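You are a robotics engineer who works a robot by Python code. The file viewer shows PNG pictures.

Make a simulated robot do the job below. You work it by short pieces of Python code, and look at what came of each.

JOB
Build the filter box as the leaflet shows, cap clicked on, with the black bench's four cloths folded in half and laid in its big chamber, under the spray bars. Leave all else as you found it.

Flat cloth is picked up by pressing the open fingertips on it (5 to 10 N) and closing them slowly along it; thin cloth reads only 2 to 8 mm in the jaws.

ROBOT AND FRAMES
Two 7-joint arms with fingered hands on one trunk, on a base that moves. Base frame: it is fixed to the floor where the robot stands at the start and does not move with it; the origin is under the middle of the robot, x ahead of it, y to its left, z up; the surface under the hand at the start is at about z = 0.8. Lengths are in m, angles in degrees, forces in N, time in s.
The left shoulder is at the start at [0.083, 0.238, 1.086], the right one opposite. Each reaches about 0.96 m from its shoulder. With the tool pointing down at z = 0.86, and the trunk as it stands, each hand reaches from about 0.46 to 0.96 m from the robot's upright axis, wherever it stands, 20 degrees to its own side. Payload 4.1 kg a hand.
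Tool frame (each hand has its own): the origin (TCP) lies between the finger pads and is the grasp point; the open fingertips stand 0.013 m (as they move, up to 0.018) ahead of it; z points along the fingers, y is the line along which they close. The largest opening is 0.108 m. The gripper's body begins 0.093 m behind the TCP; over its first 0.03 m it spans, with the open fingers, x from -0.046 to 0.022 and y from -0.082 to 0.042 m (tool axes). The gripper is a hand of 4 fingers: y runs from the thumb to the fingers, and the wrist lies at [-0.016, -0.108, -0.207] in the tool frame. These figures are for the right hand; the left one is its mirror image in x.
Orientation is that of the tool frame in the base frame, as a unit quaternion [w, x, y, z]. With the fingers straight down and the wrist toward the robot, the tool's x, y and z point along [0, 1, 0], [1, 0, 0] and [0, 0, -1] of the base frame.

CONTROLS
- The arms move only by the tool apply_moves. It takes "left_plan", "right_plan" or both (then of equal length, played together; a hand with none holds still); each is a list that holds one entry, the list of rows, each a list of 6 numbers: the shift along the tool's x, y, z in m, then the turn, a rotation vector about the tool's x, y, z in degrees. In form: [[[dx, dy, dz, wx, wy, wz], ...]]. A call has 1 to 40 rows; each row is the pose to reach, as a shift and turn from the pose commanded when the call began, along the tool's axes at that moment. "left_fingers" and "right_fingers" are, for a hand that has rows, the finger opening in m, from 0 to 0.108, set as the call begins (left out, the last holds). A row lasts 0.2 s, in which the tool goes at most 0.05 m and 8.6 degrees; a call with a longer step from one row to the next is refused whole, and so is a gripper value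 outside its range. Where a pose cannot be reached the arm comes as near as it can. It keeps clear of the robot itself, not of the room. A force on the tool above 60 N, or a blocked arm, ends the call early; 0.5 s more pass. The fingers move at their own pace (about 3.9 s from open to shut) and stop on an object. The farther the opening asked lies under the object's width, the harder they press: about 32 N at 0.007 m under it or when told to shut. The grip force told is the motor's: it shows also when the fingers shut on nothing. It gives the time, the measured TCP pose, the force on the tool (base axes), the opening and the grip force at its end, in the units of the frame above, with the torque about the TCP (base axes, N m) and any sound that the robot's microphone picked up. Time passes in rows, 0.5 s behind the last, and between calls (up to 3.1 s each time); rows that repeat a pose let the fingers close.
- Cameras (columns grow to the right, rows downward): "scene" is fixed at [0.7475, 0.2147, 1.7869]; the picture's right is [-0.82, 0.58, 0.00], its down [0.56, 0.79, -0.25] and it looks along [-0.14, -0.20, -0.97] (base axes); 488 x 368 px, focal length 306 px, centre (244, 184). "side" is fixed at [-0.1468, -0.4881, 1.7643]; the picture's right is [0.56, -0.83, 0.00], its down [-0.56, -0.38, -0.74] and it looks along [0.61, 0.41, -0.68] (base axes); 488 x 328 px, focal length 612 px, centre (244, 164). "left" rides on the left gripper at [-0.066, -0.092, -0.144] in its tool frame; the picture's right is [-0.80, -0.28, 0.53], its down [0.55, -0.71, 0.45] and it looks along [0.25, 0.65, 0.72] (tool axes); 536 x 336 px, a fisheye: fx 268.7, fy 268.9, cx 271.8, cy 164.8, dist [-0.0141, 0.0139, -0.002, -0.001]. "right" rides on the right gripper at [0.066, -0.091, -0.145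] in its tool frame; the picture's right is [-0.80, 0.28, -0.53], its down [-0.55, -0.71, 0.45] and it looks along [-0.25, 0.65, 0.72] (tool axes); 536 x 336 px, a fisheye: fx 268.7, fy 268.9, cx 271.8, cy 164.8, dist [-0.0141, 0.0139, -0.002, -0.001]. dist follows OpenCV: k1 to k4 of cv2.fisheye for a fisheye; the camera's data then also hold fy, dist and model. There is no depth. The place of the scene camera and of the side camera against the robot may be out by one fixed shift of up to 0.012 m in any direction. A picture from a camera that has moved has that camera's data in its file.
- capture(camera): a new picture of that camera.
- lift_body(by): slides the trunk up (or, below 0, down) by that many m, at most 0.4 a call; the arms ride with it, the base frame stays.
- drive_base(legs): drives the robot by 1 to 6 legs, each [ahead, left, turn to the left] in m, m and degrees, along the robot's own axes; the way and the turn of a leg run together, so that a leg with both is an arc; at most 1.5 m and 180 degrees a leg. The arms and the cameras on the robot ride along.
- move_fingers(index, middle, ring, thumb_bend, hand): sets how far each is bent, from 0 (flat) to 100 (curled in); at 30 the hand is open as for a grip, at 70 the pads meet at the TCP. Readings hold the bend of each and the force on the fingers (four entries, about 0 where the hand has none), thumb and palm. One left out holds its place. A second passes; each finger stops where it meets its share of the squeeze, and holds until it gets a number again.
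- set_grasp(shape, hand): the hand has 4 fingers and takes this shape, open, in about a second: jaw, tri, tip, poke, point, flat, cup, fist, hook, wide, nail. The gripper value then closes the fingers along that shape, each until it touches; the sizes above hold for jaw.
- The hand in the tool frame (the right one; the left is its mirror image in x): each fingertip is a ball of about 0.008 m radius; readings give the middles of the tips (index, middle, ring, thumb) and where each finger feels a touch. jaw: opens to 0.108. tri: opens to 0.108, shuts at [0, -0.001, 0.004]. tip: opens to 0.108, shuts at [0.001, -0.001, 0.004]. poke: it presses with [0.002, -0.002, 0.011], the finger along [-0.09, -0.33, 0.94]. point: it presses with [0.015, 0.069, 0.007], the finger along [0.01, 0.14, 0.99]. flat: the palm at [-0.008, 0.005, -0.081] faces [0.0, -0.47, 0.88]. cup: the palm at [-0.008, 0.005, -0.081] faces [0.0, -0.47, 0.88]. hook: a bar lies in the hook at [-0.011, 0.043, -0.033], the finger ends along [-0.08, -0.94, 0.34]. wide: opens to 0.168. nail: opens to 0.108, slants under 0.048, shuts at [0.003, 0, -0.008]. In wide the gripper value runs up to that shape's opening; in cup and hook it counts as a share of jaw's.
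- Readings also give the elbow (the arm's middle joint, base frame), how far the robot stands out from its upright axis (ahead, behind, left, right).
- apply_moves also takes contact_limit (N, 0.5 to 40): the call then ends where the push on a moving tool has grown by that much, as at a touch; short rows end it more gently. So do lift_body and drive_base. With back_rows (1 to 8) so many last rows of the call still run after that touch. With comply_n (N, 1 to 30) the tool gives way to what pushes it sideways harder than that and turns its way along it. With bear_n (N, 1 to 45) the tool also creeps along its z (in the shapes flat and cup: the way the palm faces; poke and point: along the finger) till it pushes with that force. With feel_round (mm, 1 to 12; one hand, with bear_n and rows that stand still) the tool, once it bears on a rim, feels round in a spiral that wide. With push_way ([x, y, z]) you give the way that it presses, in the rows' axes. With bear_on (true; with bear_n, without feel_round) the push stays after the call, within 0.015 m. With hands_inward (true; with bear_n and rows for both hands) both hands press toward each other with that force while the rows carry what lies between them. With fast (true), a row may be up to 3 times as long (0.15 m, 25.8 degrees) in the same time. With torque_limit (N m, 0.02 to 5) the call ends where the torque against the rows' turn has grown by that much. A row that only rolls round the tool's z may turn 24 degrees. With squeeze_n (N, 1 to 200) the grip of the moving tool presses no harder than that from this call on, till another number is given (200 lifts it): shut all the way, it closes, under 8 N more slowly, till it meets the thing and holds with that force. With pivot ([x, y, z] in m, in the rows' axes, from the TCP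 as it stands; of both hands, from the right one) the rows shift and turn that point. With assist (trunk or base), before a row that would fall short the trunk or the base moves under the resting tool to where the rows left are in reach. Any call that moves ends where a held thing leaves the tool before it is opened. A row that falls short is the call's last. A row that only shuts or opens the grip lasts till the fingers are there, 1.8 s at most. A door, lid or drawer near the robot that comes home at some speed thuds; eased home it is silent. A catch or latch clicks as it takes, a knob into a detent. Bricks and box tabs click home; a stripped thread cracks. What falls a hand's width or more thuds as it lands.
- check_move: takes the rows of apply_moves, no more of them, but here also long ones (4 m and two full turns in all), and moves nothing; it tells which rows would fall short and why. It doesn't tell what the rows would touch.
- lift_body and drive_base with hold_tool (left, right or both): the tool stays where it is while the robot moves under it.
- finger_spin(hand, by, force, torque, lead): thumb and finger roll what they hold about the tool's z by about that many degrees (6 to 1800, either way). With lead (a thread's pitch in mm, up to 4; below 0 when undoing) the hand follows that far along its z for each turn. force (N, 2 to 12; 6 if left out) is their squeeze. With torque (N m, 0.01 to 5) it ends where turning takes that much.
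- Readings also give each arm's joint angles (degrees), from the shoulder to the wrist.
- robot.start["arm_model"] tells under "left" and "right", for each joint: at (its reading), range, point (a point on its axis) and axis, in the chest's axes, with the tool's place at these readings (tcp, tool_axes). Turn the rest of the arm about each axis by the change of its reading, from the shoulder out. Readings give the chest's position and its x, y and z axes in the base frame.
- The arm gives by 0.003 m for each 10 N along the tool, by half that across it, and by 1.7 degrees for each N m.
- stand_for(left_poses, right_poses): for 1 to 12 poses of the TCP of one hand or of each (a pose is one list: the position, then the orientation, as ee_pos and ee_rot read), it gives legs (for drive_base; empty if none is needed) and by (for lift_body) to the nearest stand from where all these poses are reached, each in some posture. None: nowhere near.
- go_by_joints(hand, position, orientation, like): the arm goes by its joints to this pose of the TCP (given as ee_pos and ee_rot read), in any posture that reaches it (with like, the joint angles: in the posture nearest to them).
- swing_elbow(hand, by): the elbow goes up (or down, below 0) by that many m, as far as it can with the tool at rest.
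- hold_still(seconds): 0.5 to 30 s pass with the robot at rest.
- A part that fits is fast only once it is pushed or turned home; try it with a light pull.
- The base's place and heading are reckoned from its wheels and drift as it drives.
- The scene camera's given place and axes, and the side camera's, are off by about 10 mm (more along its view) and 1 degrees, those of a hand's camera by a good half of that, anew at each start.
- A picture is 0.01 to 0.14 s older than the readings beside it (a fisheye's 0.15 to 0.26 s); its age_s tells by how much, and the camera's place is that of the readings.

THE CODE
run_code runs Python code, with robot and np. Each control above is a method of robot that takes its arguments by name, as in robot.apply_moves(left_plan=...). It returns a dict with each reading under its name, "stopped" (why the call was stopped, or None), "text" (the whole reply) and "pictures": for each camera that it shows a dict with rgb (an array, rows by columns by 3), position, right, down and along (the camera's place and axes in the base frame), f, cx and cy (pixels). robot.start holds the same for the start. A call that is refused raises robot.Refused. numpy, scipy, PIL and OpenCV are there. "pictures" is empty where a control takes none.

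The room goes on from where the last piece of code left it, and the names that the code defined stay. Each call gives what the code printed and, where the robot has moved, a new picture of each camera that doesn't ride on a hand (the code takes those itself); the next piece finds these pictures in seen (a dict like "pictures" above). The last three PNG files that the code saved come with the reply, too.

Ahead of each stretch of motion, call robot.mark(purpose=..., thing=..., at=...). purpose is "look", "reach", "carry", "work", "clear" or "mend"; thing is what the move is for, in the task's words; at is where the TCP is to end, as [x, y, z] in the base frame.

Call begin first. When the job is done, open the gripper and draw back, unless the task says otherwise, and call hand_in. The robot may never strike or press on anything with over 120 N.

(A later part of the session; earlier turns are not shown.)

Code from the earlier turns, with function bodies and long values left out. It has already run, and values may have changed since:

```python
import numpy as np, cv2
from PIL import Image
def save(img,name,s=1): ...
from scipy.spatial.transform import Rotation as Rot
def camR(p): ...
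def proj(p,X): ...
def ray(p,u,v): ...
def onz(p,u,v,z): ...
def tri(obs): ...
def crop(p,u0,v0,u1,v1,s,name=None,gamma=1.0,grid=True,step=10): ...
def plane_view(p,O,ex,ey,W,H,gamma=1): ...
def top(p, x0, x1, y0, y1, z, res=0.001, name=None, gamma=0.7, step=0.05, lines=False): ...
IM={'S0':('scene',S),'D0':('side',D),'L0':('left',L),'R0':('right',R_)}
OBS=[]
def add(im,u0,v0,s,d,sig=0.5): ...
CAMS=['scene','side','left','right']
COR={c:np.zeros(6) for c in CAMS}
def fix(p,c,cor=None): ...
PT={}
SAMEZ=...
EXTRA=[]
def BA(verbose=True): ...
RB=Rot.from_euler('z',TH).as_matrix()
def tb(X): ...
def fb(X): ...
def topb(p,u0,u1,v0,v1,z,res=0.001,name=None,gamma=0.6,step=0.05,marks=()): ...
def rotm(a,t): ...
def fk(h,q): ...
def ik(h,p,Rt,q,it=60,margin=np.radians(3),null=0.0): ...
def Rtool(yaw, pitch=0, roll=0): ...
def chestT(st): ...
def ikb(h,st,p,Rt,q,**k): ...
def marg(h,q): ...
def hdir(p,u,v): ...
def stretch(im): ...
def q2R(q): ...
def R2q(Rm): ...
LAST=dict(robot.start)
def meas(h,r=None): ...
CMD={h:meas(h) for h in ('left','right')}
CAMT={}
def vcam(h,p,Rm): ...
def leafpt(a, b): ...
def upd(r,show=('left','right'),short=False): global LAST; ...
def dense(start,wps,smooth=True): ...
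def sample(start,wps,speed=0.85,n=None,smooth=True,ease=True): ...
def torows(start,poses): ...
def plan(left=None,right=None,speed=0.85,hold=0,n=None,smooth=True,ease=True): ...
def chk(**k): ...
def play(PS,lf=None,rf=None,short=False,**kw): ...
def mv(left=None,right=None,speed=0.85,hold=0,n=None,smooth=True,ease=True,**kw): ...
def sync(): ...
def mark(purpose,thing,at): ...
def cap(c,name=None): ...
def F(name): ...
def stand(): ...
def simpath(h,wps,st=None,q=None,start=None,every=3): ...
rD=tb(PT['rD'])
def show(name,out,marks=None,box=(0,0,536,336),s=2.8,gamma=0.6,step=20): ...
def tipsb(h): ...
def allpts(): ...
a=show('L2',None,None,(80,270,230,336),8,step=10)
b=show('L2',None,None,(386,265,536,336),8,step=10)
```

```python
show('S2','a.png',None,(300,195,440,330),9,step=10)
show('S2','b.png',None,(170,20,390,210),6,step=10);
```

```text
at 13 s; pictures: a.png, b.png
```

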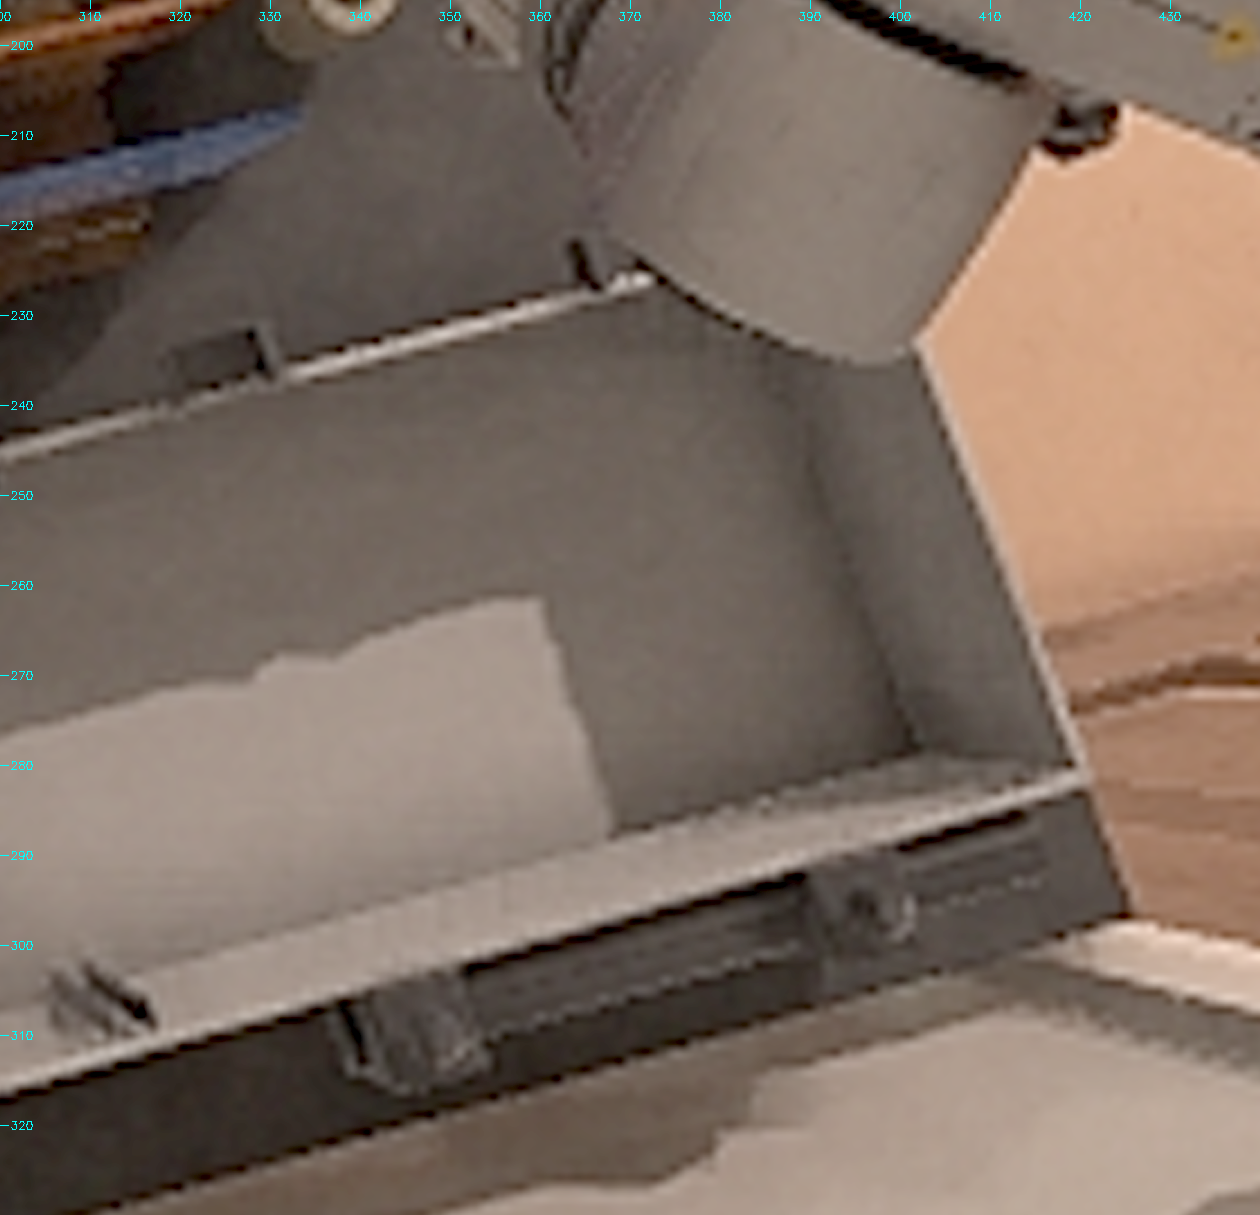

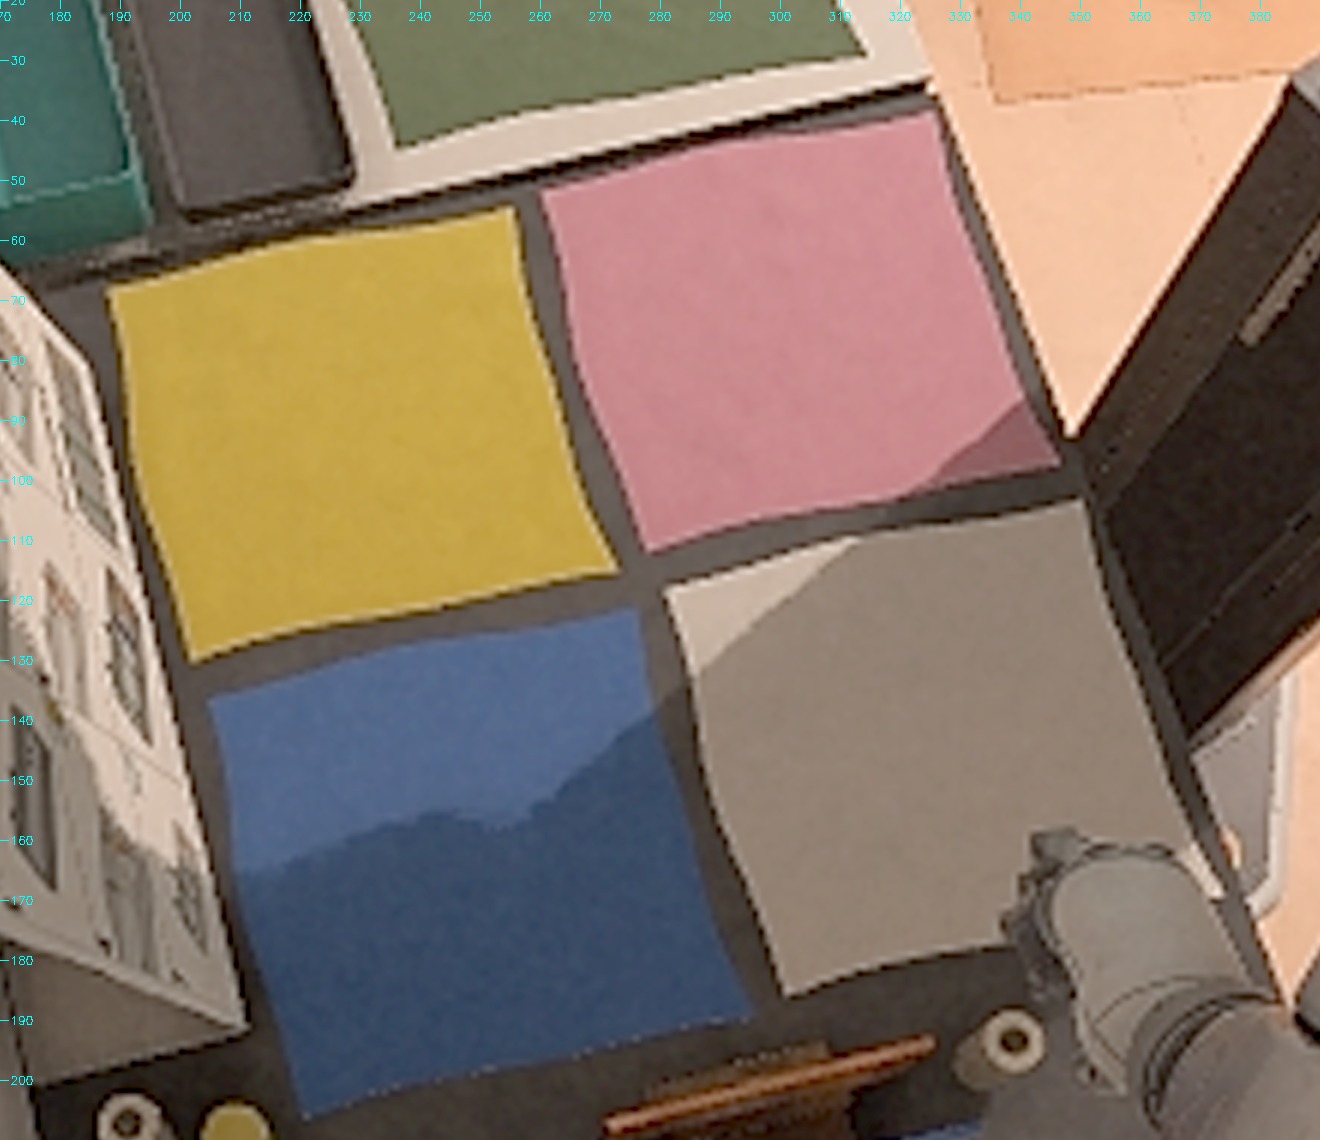

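```python
add('L2',220,130,6,dict(rD=(621,782),cGFL=(246,799),blN=(276,1162)))
add('L2',180,10,5.5,dict(cPNR=(513,75),cPNL=(772,255),cGNR=(811,276),cGNL=(1354,754),cPFR=(110,407),cYNR=(88,438),grn=(438,91)))
add('L2',80,270,8,dict(lf=(477,268),cBFL=(549,459),oF=(683,490),rA=(184,476),cap=(386,492)))
add('L2',386,265,8,dict(bxNR=(1149,640-528),bxNRb=(893,703-528)))
add('S2',170,20,6,dict(cPNR=(936,110),cPNL=(1062,464),cGNR=(1081,498),cPFR=(541,191),cYNR=(515,205),grn=(869,55),cYFR=(106,290)))
add('S0',120,0,5,dict(cGNL=(1270,846)))
add('S2',300,195,9,dict(bxNL=(1090,782)))
SAMEZ[0]+=['cPNR','cPNL','cGNR','cGNL','cPFR','cYNR']
TIPOBS=[]
def addtip(im,t,u,v,rd=None):
    h=IM[im][0]; p,Rm=meas(h,rd); TIPOBS.append((im,fb(p+Rm@np.array(t)),u,v))
addtip('L2',LAST['left_fingertips'][0],220+310/6,130+320/6)
addtip('L2',LAST['left_fingertips'][1],220+186/6,130+400/6)
def tipres(X,cor):
    return np.concatenate([(proj(fix(IM[im][1],IM[im][0],cor[CAMS.index(IM[im][0])]),x)-[u,v])/0.8 for im,x,u,v in TIPOBS])
EXTRA[:]=[tipres]
BA()
print(tipres(None,[COR[c] for c in CAMS])*0.8)
for n,x in PT.items(): print(n,np.round(tb(x),4),end='; ')
```

```text
scene [ 1.4 -0.3  5.8] [-0.6  -0.21  0.02]
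side [-5.7  3.  -3. ] [0.13 0.16 0.11]
left [-0.4 -5.1  8.9] [ 0.25 -0.34  0.02]
right [-0.  -0.5  1.7] [-0.38  0.08 -0.19]
rms 0.39625439285848824 [('S0', 'b1s', array([-0.2,  1.4]))]
[-0.58609895 -0.08729591  0.88797327  0.00617352]
b1r [0.7394 0.3915 0.8237]; b1s [0.5442 0.3952 0.8223]; b2r [0.7072 0.4396 0.8239]; b2s [0.7091 0.6362 0.8285]; blF [0.5091 0.3885 0.9137]; blN [0.341  0.389  0.9141]; bxFL [0.6487 0.6455 0.9016]; bxFR [0.6477 0.4651 0.9013]; bxFRb [0.6495 0.4677 0.7988]; cBFL [0.657  0.2848 0.8016]; cBFR [0.6514 0.0347 0.8016]; cBNL [0.4057 0.2909 0.8015]; cBNR [0.4013 0.0426 0.8016]; cGFL [0.3858 0.2848 0.8016]; cGFR [0.3811 0.0354 0.8015]; cPFL [0.385  0.0102 0.8016]; cYFL [0.6562 0.0101 0.8015]; cYNL [0.404  0.0173 0.8015]; cap [0.6917 0.2879 0.8274]; lf [0.6749 0.2307 0.8035]; oF [0.5084 0.3396 0.8788]; oN [0.3401 0.3407 0.8792]; p1 [0.5492 0.5184 0.8381]; p2 [0.505  0.5185 0.8382]; p3 [0.5502 0.5901 0.8384]; p4 [0.5054 0.5906 0.8382]; pipe [0.7455 0.4859 0.8665]; rA [0.7408 0.2756 0.8592]; rB [0.7255 0.3502 0.8594]; rC [0.6494 0.3419 0.8594]; rD [0.2936 0.3478 0.8594]; sp [0.6177 0.5548 0.8268]; cGNL [0.1326 0.2917 0.8015]; cGNR [0.1285 0.0418 0.8015]; cPFR [ 0.3813 -0.24    0.8017]; cPNL [0.1308 0.0185 0.8015]; cPNR [ 0.1282 -0.2329  0.8016]; cYNR [ 0.399  -0.2337  0.8016]; grn [ 0.1559 -0.2827  0.7996];
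at 13 s; pictures: none, as the robot has not moved
```

```python
rD=tb(PT['rD'])
Rg=Rtool(-95)
g=np.array([rD[0],rD[1],0.8515])-Rg@[0,0.0008,0]
mv(left=[([g[0],g[1],0.90],Rg),(g,Rg)],speed=0.5,hold=1)
cap('left','L3')
def circ(c,r,n=40,Rm=np.eye(3)):
    a=np.linspace(0,2*np.pi,n); return np.asarray(c)+r*np.stack([np.cos(a),np.sin(a),0*a],1)@Rm.T
def draw(im,name,box,s,curves,col=(255,0,0)):
    p=F(name)
    for cv in curves:
        uv=(proj(p,fb(np.asarray(cv)))-box[:2])*s
        cv2.polylines(im,[np.round(uv*16).astype(np.int32)],False,col,1,cv2.LINE_AA,4)
    return im
box=(220,130,380,300); im=show('L3',None,{**allpts(),**tipsb('left')},box,6,step=10)
save(draw(im,'L3',box,6,[circ(rD,0.0155),circ(rD,0.0078),circ(rD-[0,0,0.06],0.0155)]),'a.png')
```

```text
t 14.9 stopped: None
  TEXT: left joints allow a turn about the tool's z of: [200.0, -140.0]
  left p [0.294  0.3481 0.8522] yaw -95.0 z [-0.     0.002 -1.   ] F [-0.  -0.8 -1.7] T [ 0.07 -0.25  0.01] open 0.0559 grip 0.0 [0.1, 0.0, 0.1, 0.0, 0.0, 0.0]
    q [17.9, 52.1, -47.1, 113.8, 82.3, -69.7, -71.4] elbow [1.000e-03 5.560e-01 1.151e+00] tips [[-0.0091, 0.0362, 0.0035], [0.0093, 0.0362, 0.0041], [0.027, -0.0081, -0.0591], [0.003, -0.0358, 0.0032]] chest z 1.3819
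at 15 s; pictures: scene, side, a.png
```

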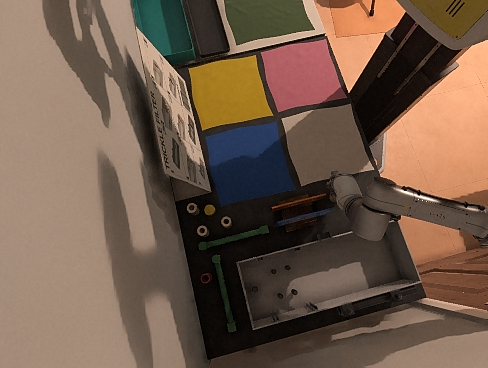

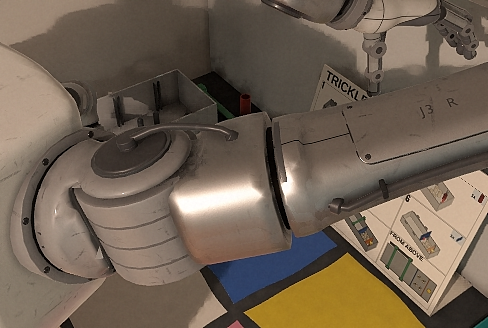

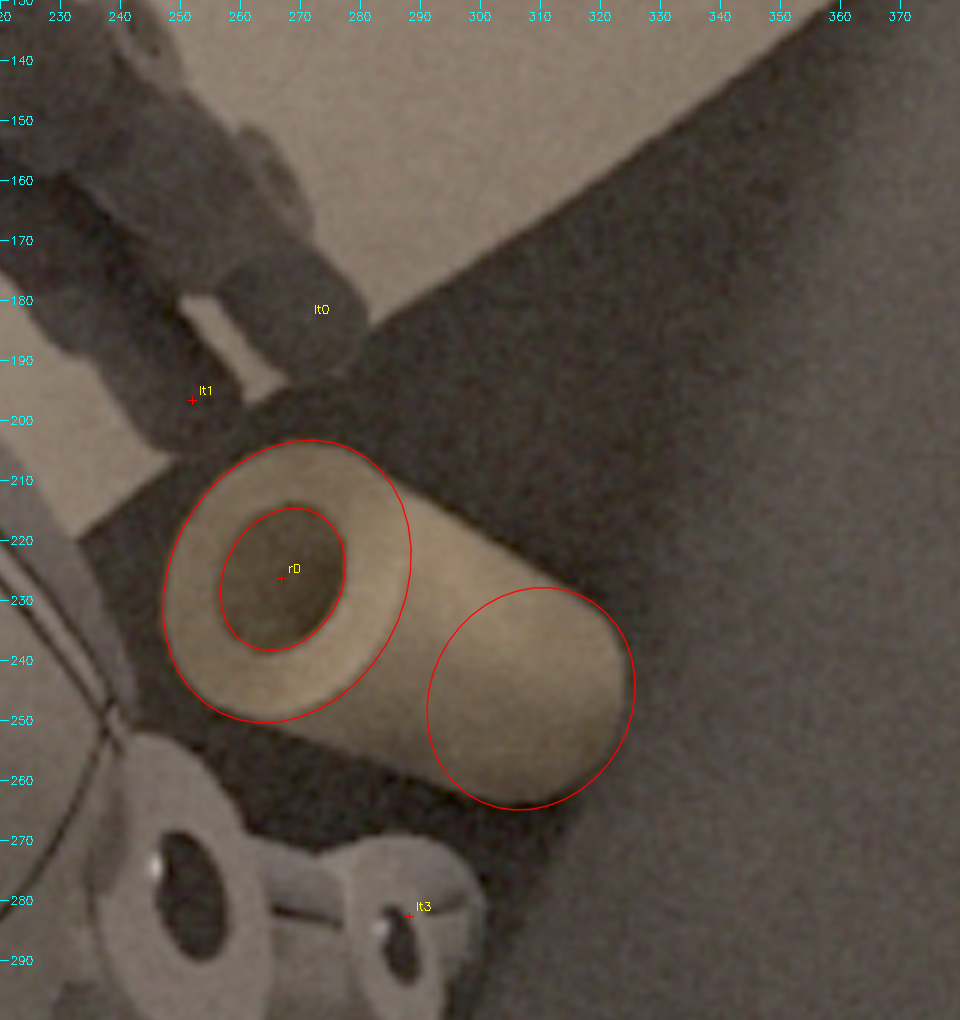

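```python
add('L3',220,130,6,dict(rD=(282,579)))
def grip(h,w,n=2,**kw):
    return play({h:[CMD[h]]*n},**{('lf' if h=='left' else 'rf'):w},**kw)
grip('left',0.02,squeeze_n=25)
cap('left','L4')
box=(220,130,380,300); im=show('L4',None,{**tipsb('left')},box,6,step=10)
save(draw(im,'L4',box,6,[circ(rD,0.0152),circ(rD,0.0078),circ(rD-[0,0,0.058],0.0152)]),'a.png')
```

```text
t 16.6 stopped: None
  TEXT: left joints allow a turn about the tool's z of: [200.0, -140.0]
  left p [0.2941 0.348  0.8521] yaw -95.0 z [-0.     0.002 -1.   ] F [ 0.1 -0.9 -1. ] T [ 0.08 -0.22  0.01] open 0.0213 grip 11.7 [9.3, 8.4, 0.1, 0.1, 15.6, 0.0]
    q [17.9, 52.1, -47.1, 113.7, 82.3, -69.7, -71.5] elbow [1.000e-03 5.560e-01 1.151e+00] tips [[-0.0106, 0.0196, 0.0044], [0.0106, 0.0179, 0.0041], [0.0267, -0.0076, -0.067], [0.0007, -0.0193, 0.0024]] chest z 1.3819
at 17 s; pictures: scene, side, a.png
```

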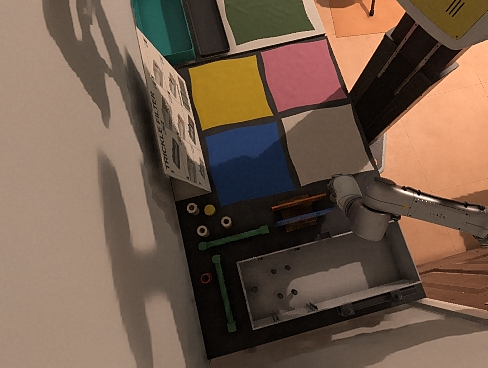

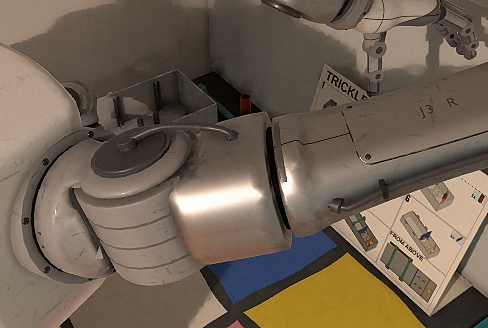

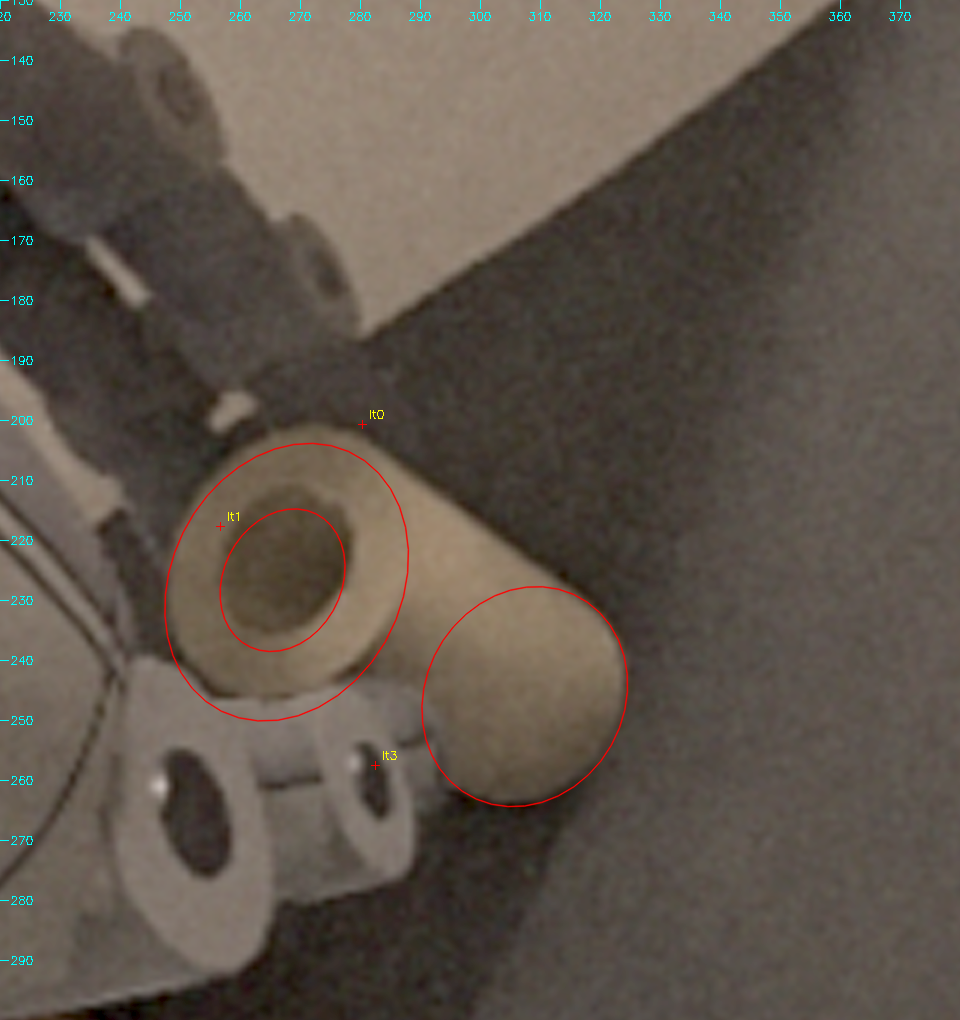

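```python
p1=tb(PT['p1'])
mark('carry','ring 1',[p1[0],p1[1],0.856])
c=CMD['left'][0]
wp=[([c[0],c[1],0.94],Rtool(-95)),([c[0]+0.02,c[1]+0.02,0.99],Rtool(-85)),([p1[0]-0.02,p1[1]-0.012,0.99],Rtool(-8)),([p1[0],p1[1],0.96],Rtool(0)),([p1[0],p1[1],0.91],Rtool(0))]
mv(left=wp,hold=1)
cap('left','L5')
show('L5','a.png',{**allpts(),**tipsb('left')})
box=(220,130,400,300); im=show('L5',None,{**allpts()},box,6,step=10)
p,Rm=meas('left'); t=p+Rm@[0,0.001,-0.0073]
save(draw(im,'L5',box,6,[circ(t,0.0152),circ(t,0.0078),circ(t-[0,0,0.058],0.0152)]),'b.png')
```

```text
t 20.9 stopped: None
  TEXT: left joints allow a turn about the tool's z of: [80.0, -150.0]
  left p [0.5493 0.5182 0.911 ] yaw 0.1 z [-0.002 -0.003 -1.   ] F [ 0.3 -0.2 -0.4] T [ 0.11 -0.21  0.11] open 0.0236 grip 11.2 [5.4, 4.3, 0.0, 0.0, 7.1, 0.0]
    q [27.7, 38.5, -33.7, 88.1, 38.4, -55.2, 14.4] elbow [0.096 0.514 1.125] tips [[-0.0089, 0.0178, 0.0037], [0.0094, 0.0186, 0.0033], [0.0267, -0.0041, -0.0706], [0.0008, -0.0207, 0.0026]] chest z 1.3818
at 21 s; pictures: scene, side, a.png, b.png
```

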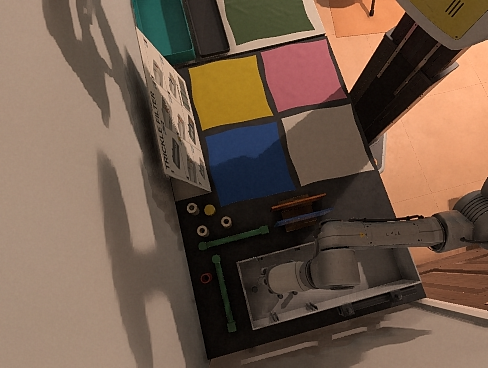

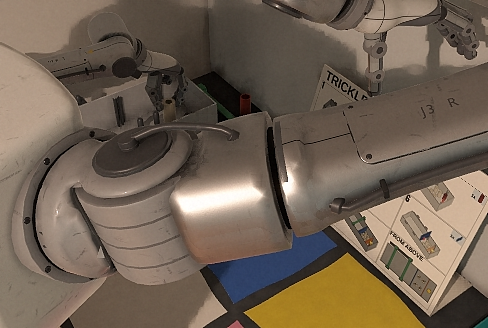

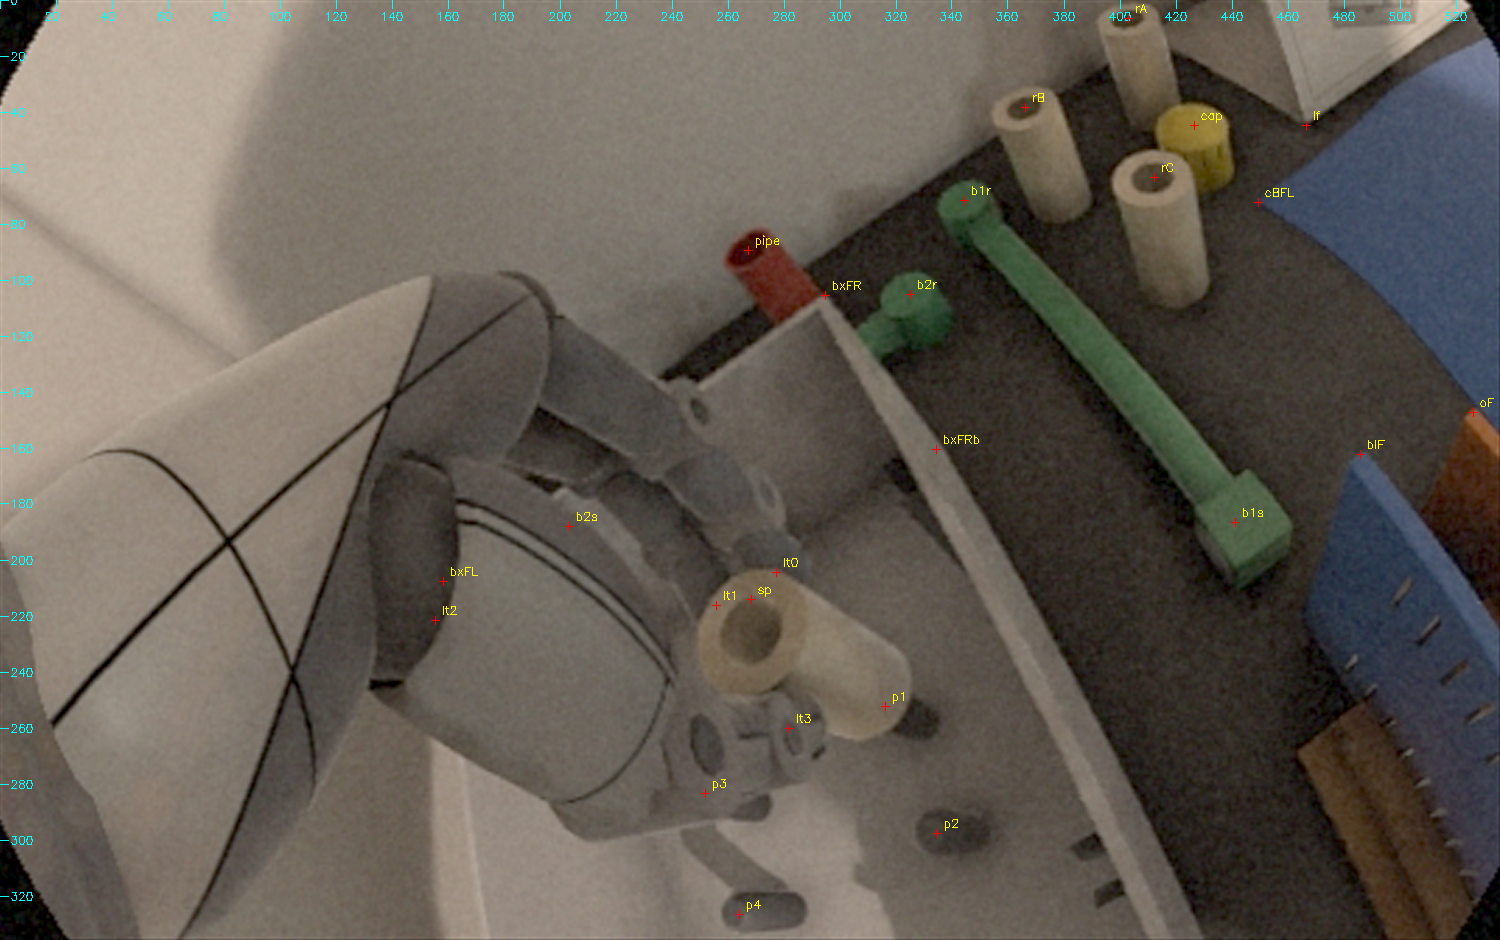

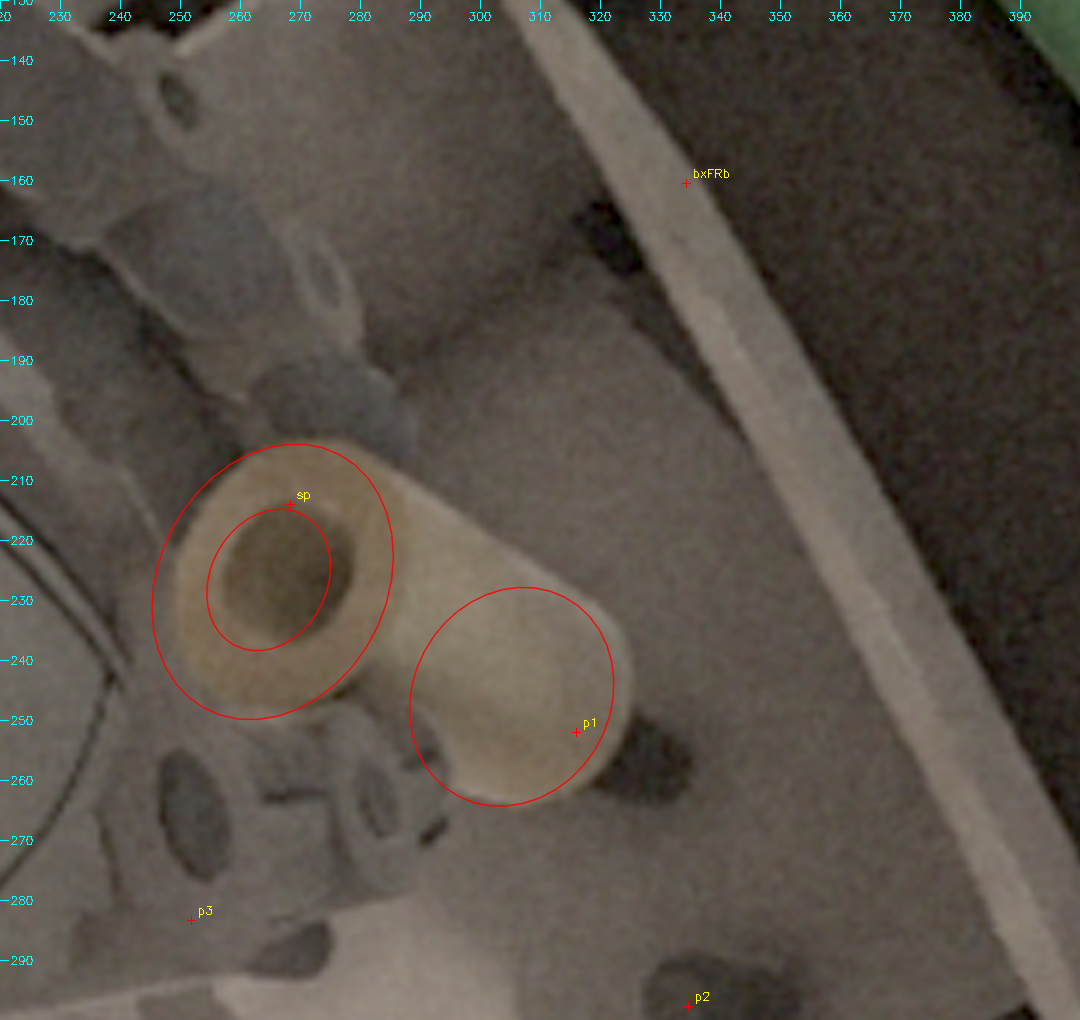

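```python
for i in range(3):
    r=robot.capture(camera='left'); c=r['pictures']['left']
    if 'left_ee_pos' in r:
        p,Rm=meas('left',r); print(p.round(4),(Rm.T@(tb(c['position'])-p)).round(4),np.degrees(Rot.from_matrix((Rm.T@RB.T@camR(c))@CAMT['left'][1].T).as_rotvec()).round(2))
    else: print(r.keys())
print(CAMT['left'][0]); p,Rm=meas('left'); c=IM['L5'][1]; print(p.round(4),(Rm.T@(tb(c['position'])-p)).round(4),np.degrees(Rot.from_matrix((Rm.T@RB.T@camR(c))@CAMT['left'][1].T).as_rotvec()).round(2))
print(r['text'])
show('L5','a.png',None,(230,230,420,336),7.5,0.45,step=10)
show('L5','b.png',None,(250,0,536,215),5,0.6,step=10);
```

```text
dict_keys(['stopped', 'text', 'taken', 'pictures'])
dict_keys(['stopped', 'text', 'taken', 'pictures'])
dict_keys(['stopped', 'text', 'taken', 'pictures'])
[-0.0664     -0.09150869 -0.14434171]
[0.5493 0.5182 0.911 ] [-0.0666 -0.0911 -0.1444] [0.04 0.05 0.01]
taken
at 21 s; pictures: a.png, b.png
```

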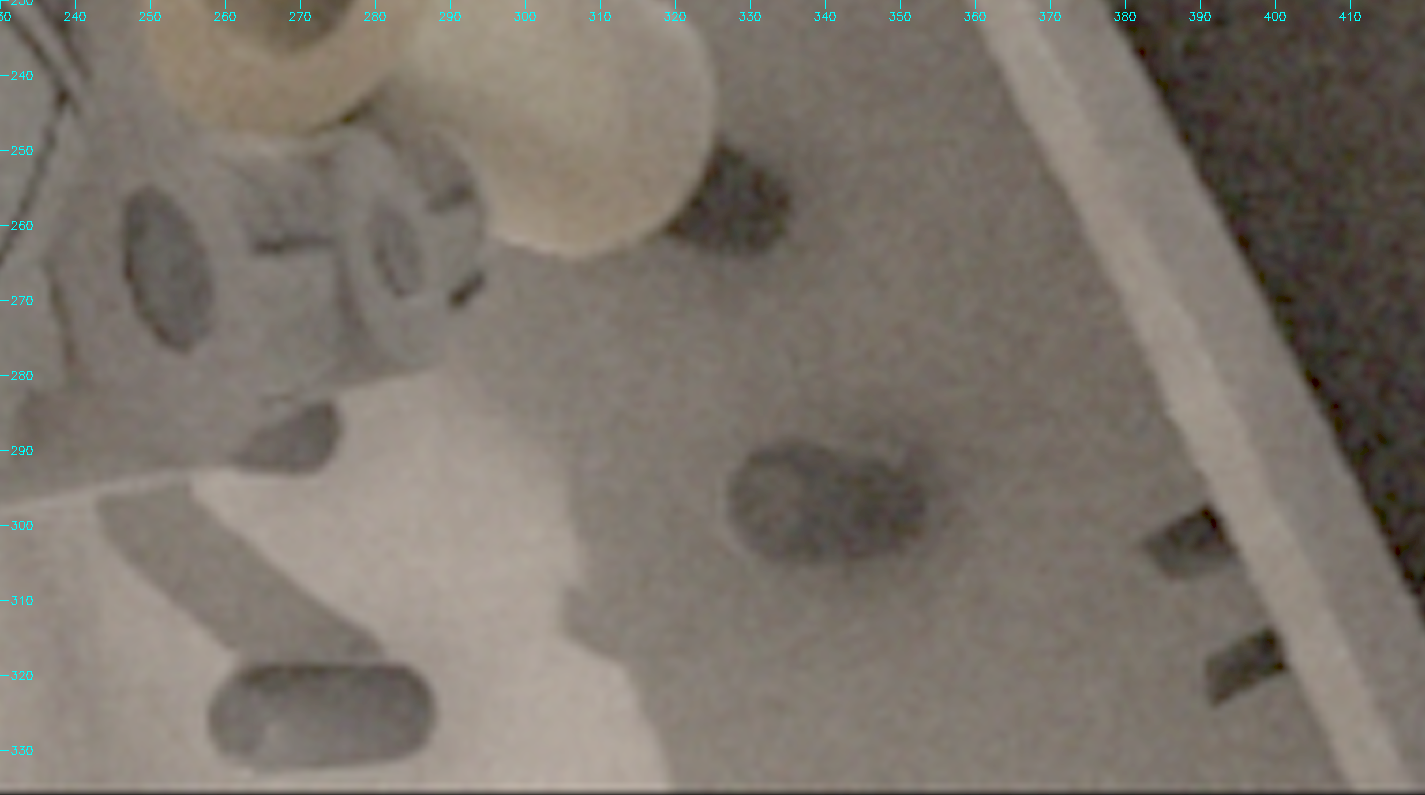

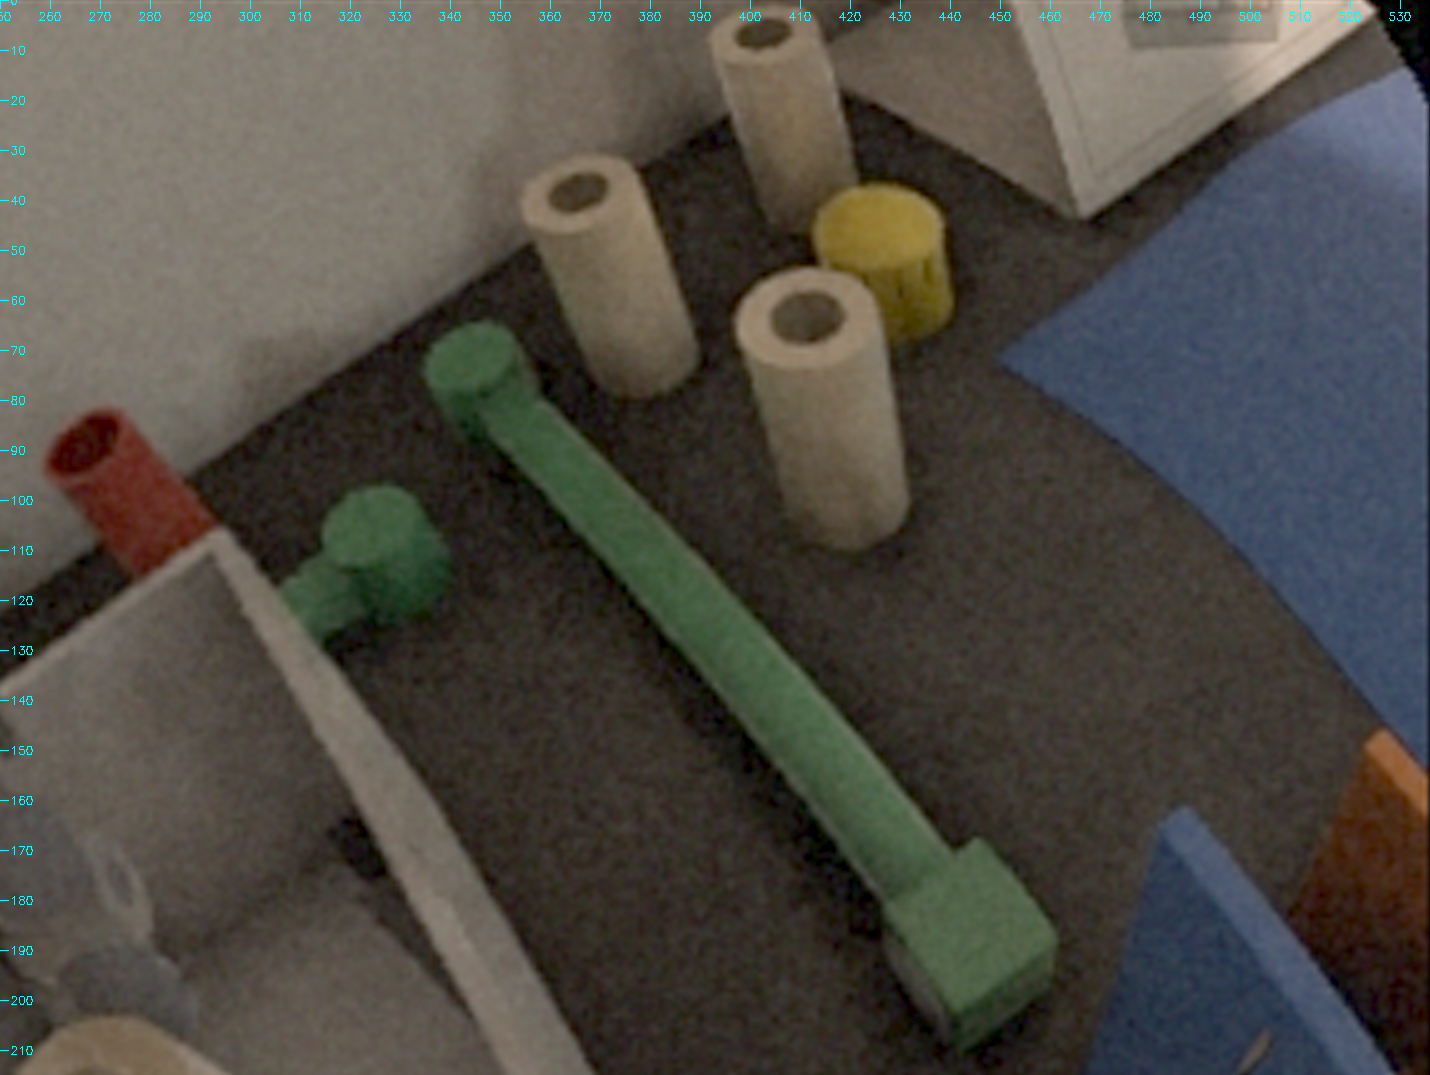

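```python
add('L5',250,0,5,dict(rA=(763,33),rB=(579,191),rC=(807,316),cap=(878,226),b1r=(474,360),b2r=(372,527),pipe=(85,444),bxFR=(221,527),b1s=(970,918),blF=(1174,814),oF=(1374,737),cBFL=(999,359),lf=(1085,219)))
add('L5',230,230,7.5,dict(p2=(780,498),p4=(247,722)))
OBS[:]=[o for o in OBS if not(o[0]=='S0' and o[1]=='b1s')]
BA()
for n in ['p1','p2','p3','p4','sp','rA','rB','rC','rD','cap','pipe','bxFR','bxFL']: print(n,np.round(tb(PT[n]),4),end='; ')
from scipy.optimize import minimize
from scipy.ndimage import map_coordinates
def edgefit(name,curves,x0,scale,prior=None,sig=(1.6,0.9),excl=None):
    p=F(name); img=np.log(p['rgb'].astype(np.float32)+12); x=np.array(x0,float); scale=np.array(scale,float)
    for sg in sig:
        b=cv2.GaussianBlur(img,(0,0),sg); gx=cv2.Sobel(b,cv2.CV_32F,1,0)/8; gy=cv2.Sobel(b,cv2.CV_32F,0,1)/8
        def cost(z):
            xx=z*scale; tot=0;n=0
            for cv in curves(xx):
                uv=proj(p,fb(cv)); t=np.gradient(uv,axis=0); t/=np.linalg.norm(t,axis=1)[:,None]+1e-9
                g=np.sqrt(sum((map_coordinates(gx[...,k],[uv[:,1],uv[:,0]],order=1)*t[:,1]-map_coordinates(gy[...,k],[uv[:,1],uv[:,0]],order=1)*t[:,0])**2 for k in range(3)))
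                g=np.minimum(g,0.25)**0.7
                if excl is not None: g=g*(1-map_coordinates(excl.astype(np.float32),[uv[:,1],uv[:,0]],order=1))
                tot+=g.sum();n+=len(g)
            return -tot/n*100+(prior(xx) if prior else 0)
        r=minimize(cost,x/scale,method='Nelder-Mead',options=dict(initial_simplex=np.vstack([x/scale,x/scale+np.eye(len(x))]),xatol=0.02,fatol=1e-3,maxfev=1500)); x=r.x*scale
    return x,-r.fun
def cylcurves(name,A,B,r,rin=None,top=True,bot=True,s0=0.0,s1=1.0):
    c=tb(F(name)['position']); a=(B-A); Lh=np.linalg.norm(a); a=a/Lh
    w=c-A; w=w-a*(w@a); d=np.linalg.norm(w); e1=w/d; e2=np.cross(a,e1); ph=np.arccos(r/d); out=[]
    rad=lambda t:np.outer(np.cos(t),e1)+np.outer(np.sin(t),e2)
    for sgn in (1,-1): out.append(A+np.outer(np.linspace(s0,s1,20)*Lh,a)+r*rad(np.array([sgn*ph])))
    if top: out.append(A+r*rad(np.linspace(0,2*np.pi,40)))
    if rin: out.append(A+rin*rad(np.linspace(0,2*np.pi,30)))
    if bot: out.append(B+r*rad(np.linspace(-ph,ph,30)))
    return out
thumbmask=np.zeros((336,536),np.uint8); cv2.fillPoly(thumbmask,[np.array([(240,240),(252,246),(276,244),(288,243),(298,252),(298,275),(240,290)])],1)
def heldcyl(name,h,r,rin,Lh,z0,out='a.png',xy=(0,0.0005)):
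    p,Rm=meas(h)
    def cv(x): 
        A=p+Rm@[x[0],x[1],x[2]]; d=np.array([x[3]-x[0],x[4]-x[1],Lh]); B=A+Rm@d/np.linalg.norm(d)*Lh
        return cylcurves(name,A,B,r,rin)
    x,sc=edgefit(name,cv,[xy[0],xy[1],z0,xy[0],xy[1]],[0.001]*5,lambda x:0.15*((x[2]-z0)/0.001)**2,excl=thumbmask if h=='left' else None)
    print('top',x[:3].round(4),'bottom xy',x[3:].round(4),'score %.1f'%sc)
    box=(220,170,360,300); im=show(name,None,None,box,7,step=10); save(draw(im,name,box,7,cv(x)),out)
    return x
xr=heldcyl('L5','left',0.0151,0.0078,0.058,-0.0073)
def pegfit(name,k,r=0.0073,z1=0.833,z0=0.804):
    c=tb(PT[k]); cv=lambda x:cylcurves(name,np.array([x[0],x[1],z1]),np.array([x[0],x[1],x[3]]),x[2],top=False)
    x,sc=edgefit(name,cv,[c[0],c[1],r,z0],[0.001,0.001,0.0004,0.001],lambda x:0.3*((x[3]-z0)/0.001)**2); print(k,x.round(4),round(sc,1)); return cv(x)
box=(230,230,420,336); im=show('L5',None,None,box,7.5,0.45,step=10)
save(draw(im,'L5',box,7.5,pegfit('L5','p2')+pegfit('L5','p4')+cylcurves('L5',tb(PT['p1']),tb(PT['p1'])*[1,1,0]+[0,0,0.804],0.0073)+cylcurves('L5',tb(PT['p3']),tb(PT['p3'])*[1,1,0]+[0,0,0.804],0.0073)),'b.png')
```

```text
scene [0.7 0.4 4.1] [-0.55 -0.21 -0.  ]
side [-5.2  4.1 -4.9] [0.17 0.17 0.08]
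left [-0.2 -5.1  8.8] [ 0.27 -0.39 -0.01]
right [ 0.8 -0.5  1.8] [-0.4   0.1  -0.19]
rms 0.45075303057621635 [('L0', 'b1s', array([ 2.3, -1.1]))]
p1 [0.5498 0.5187 0.8377]; p2 [0.5061 0.5187 0.8376]; p3 [0.5508 0.5905 0.838 ]; p4 [0.506  0.5915 0.8378]; sp [0.6183 0.5552 0.8265]; rA [0.742  0.2755 0.8588]; rB [0.7267 0.3503 0.8589]; rC [0.6505 0.3421 0.8589]; rD [0.2937 0.3476 0.8588]; cap [0.6931 0.2881 0.8264]; pipe [0.7464 0.4861 0.8666]; bxFR [0.6485 0.4653 0.901 ]; bxFL [0.6494 0.6461 0.9013]; top [-0.0024  0.001  -0.0071] bottom xy [-0.0023 -0.0001] score 26.9
p2 [0.5056 0.5189 0.0066 0.804 ] 31.2
p4 [0.506  0.5907 0.0072 0.804 ] 37.5
at 21 s; pictures: a.png, b.png
```

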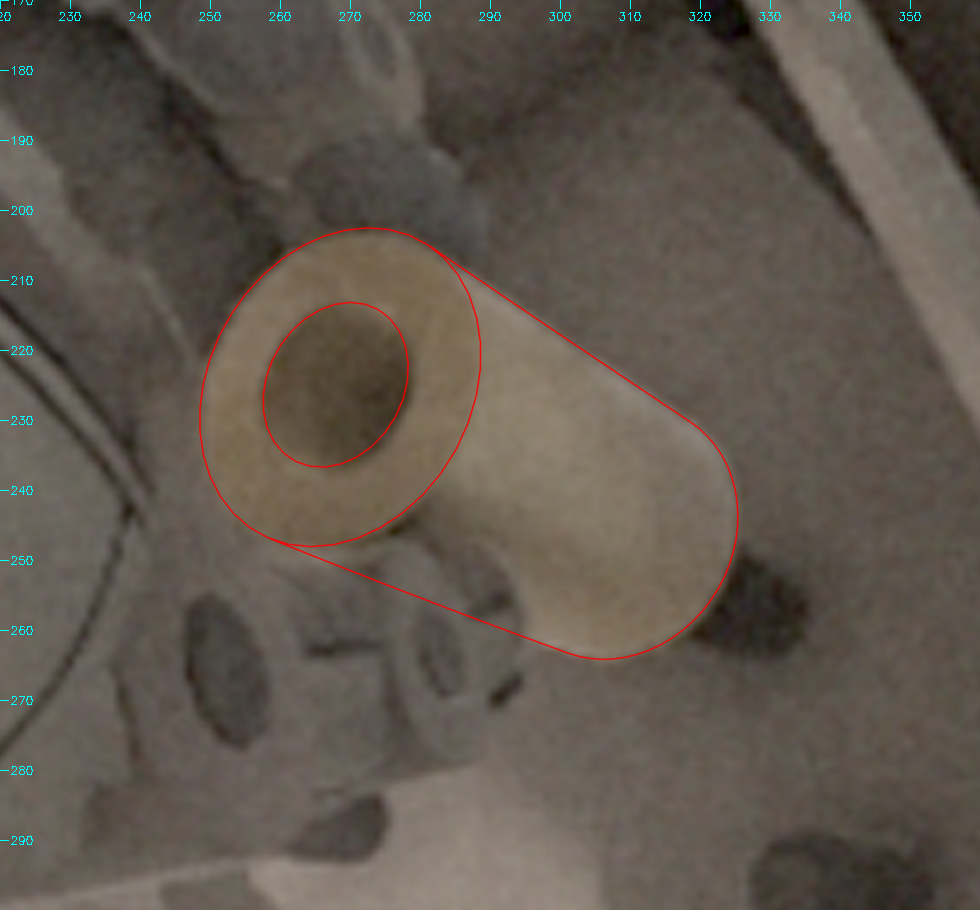

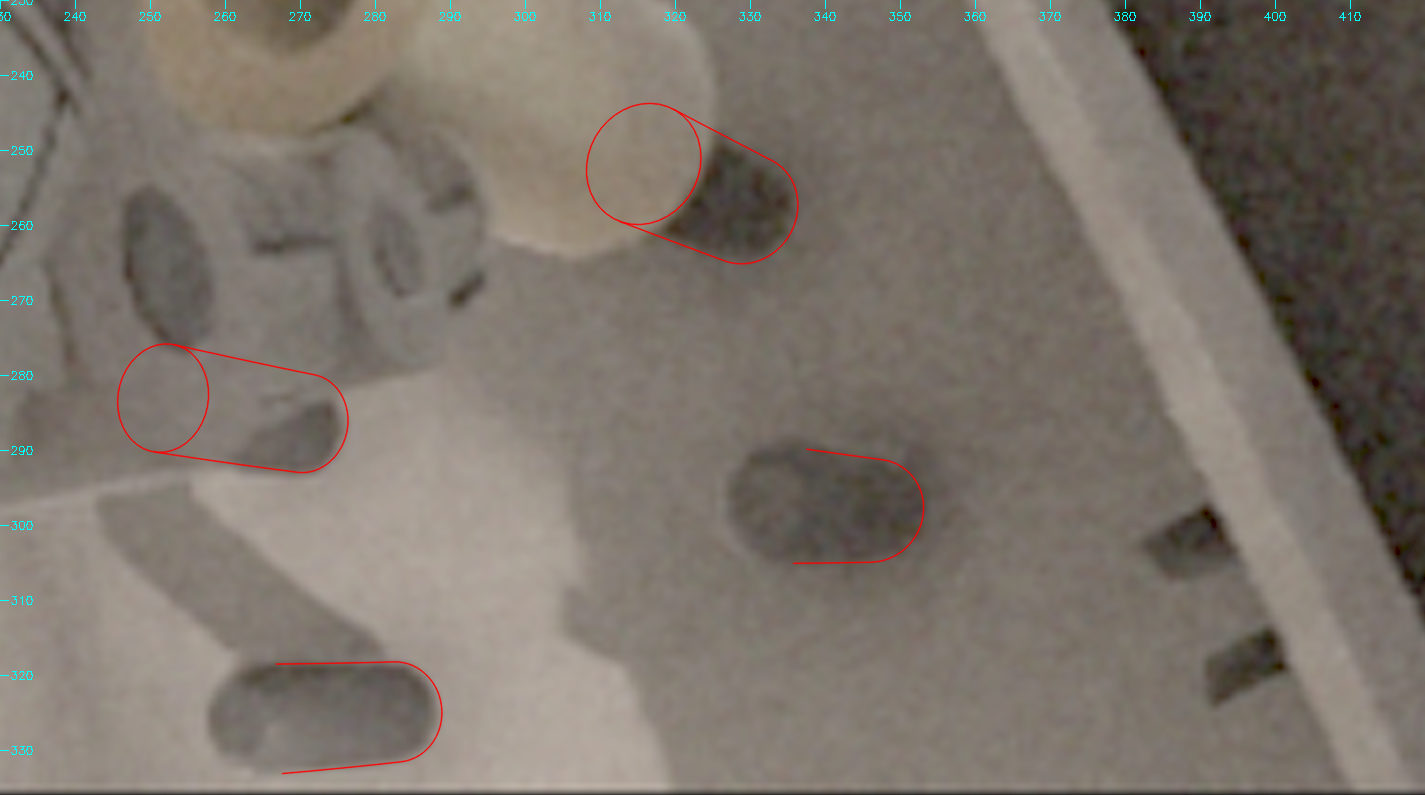

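```python
PEG={'p1':np.array([0.5497,0.5188]),'p2':np.array([0.5057,0.5189]),'p3':np.array([0.5503,0.5906]),'p4':np.array([0.506,0.5908])}
def aim(h,tool_pt,target_xy,z,Rm=None):
    # command so that tool_pt (tool frame) comes over target_xy, allowing for the present tracking offset
    p,Rn=meas(h); off=p-CMD[h][0]; Rc=CMD[h][1] if Rm is None else Rm
    Re=Rn@CMD[h][1].T@Rc
    t=np.r_[target_xy,0]-Re@np.array(tool_pt)-off; t[2]=z-off[2]
    return t,Rc
t,Rc=aim('left',[xr[3],xr[4],0.051],PEG['p1'],0.893); print(t)
mv(left=[(t,Rc)],speed=0.4,short=True)
t2=t.copy(); t2[2]=0.851
mv(left=[(t2,Rc)],n=10,ease=False,contact_limit=8)
cap('left','L6'); show('L6','a.png',None,(200,150,420,336),6,0.5,step=10);
```

```text
[0.54980264 0.52140224 0.892     ]
t 21.6 stopped: None
  TEXT: left joints allow a turn about the tool's z of: [80.0, -140.0]
  left p [0.55   0.5215 0.893 ] yaw 0.1 z [-0.002 -0.003 -1.   ] F [ 0.9 -0.6 -1.5] T [ 0.07 -0.09  0.  ] open 0.0236 grip 11.9 [5.8, 5.2, 0.0, 0.1, 8.4, 0.0]
t 24.1 stopped: None
  TEXT: left joints allow a turn about the tool's z of: [70.0, -130.0]
  left p [0.5499 0.5212 0.8549] yaw 0.1 z [ 0.001 -0.003 -1.   ] F [-0.2  0.3  4.6] T [-0.03 -0.16  0.15] open 0.0224 grip 13.0 [5.6, 4.4, 0.0, 0.0, 9.6, 0.0]
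    q [27.1, 35.0, -35.3, 79.1, 37.7, -47.9, 10.7] elbow [0.102 0.496 1.11 ] tips [[-0.0101, 0.017, 0.0036], [0.0094, 0.0164, 0.0041], [0.0267, -0.0041, -0.0706], [0.001, -0.021, 0.0037]] chest z 1.3819
at 24 s; pictures: scene, side, a.png
```

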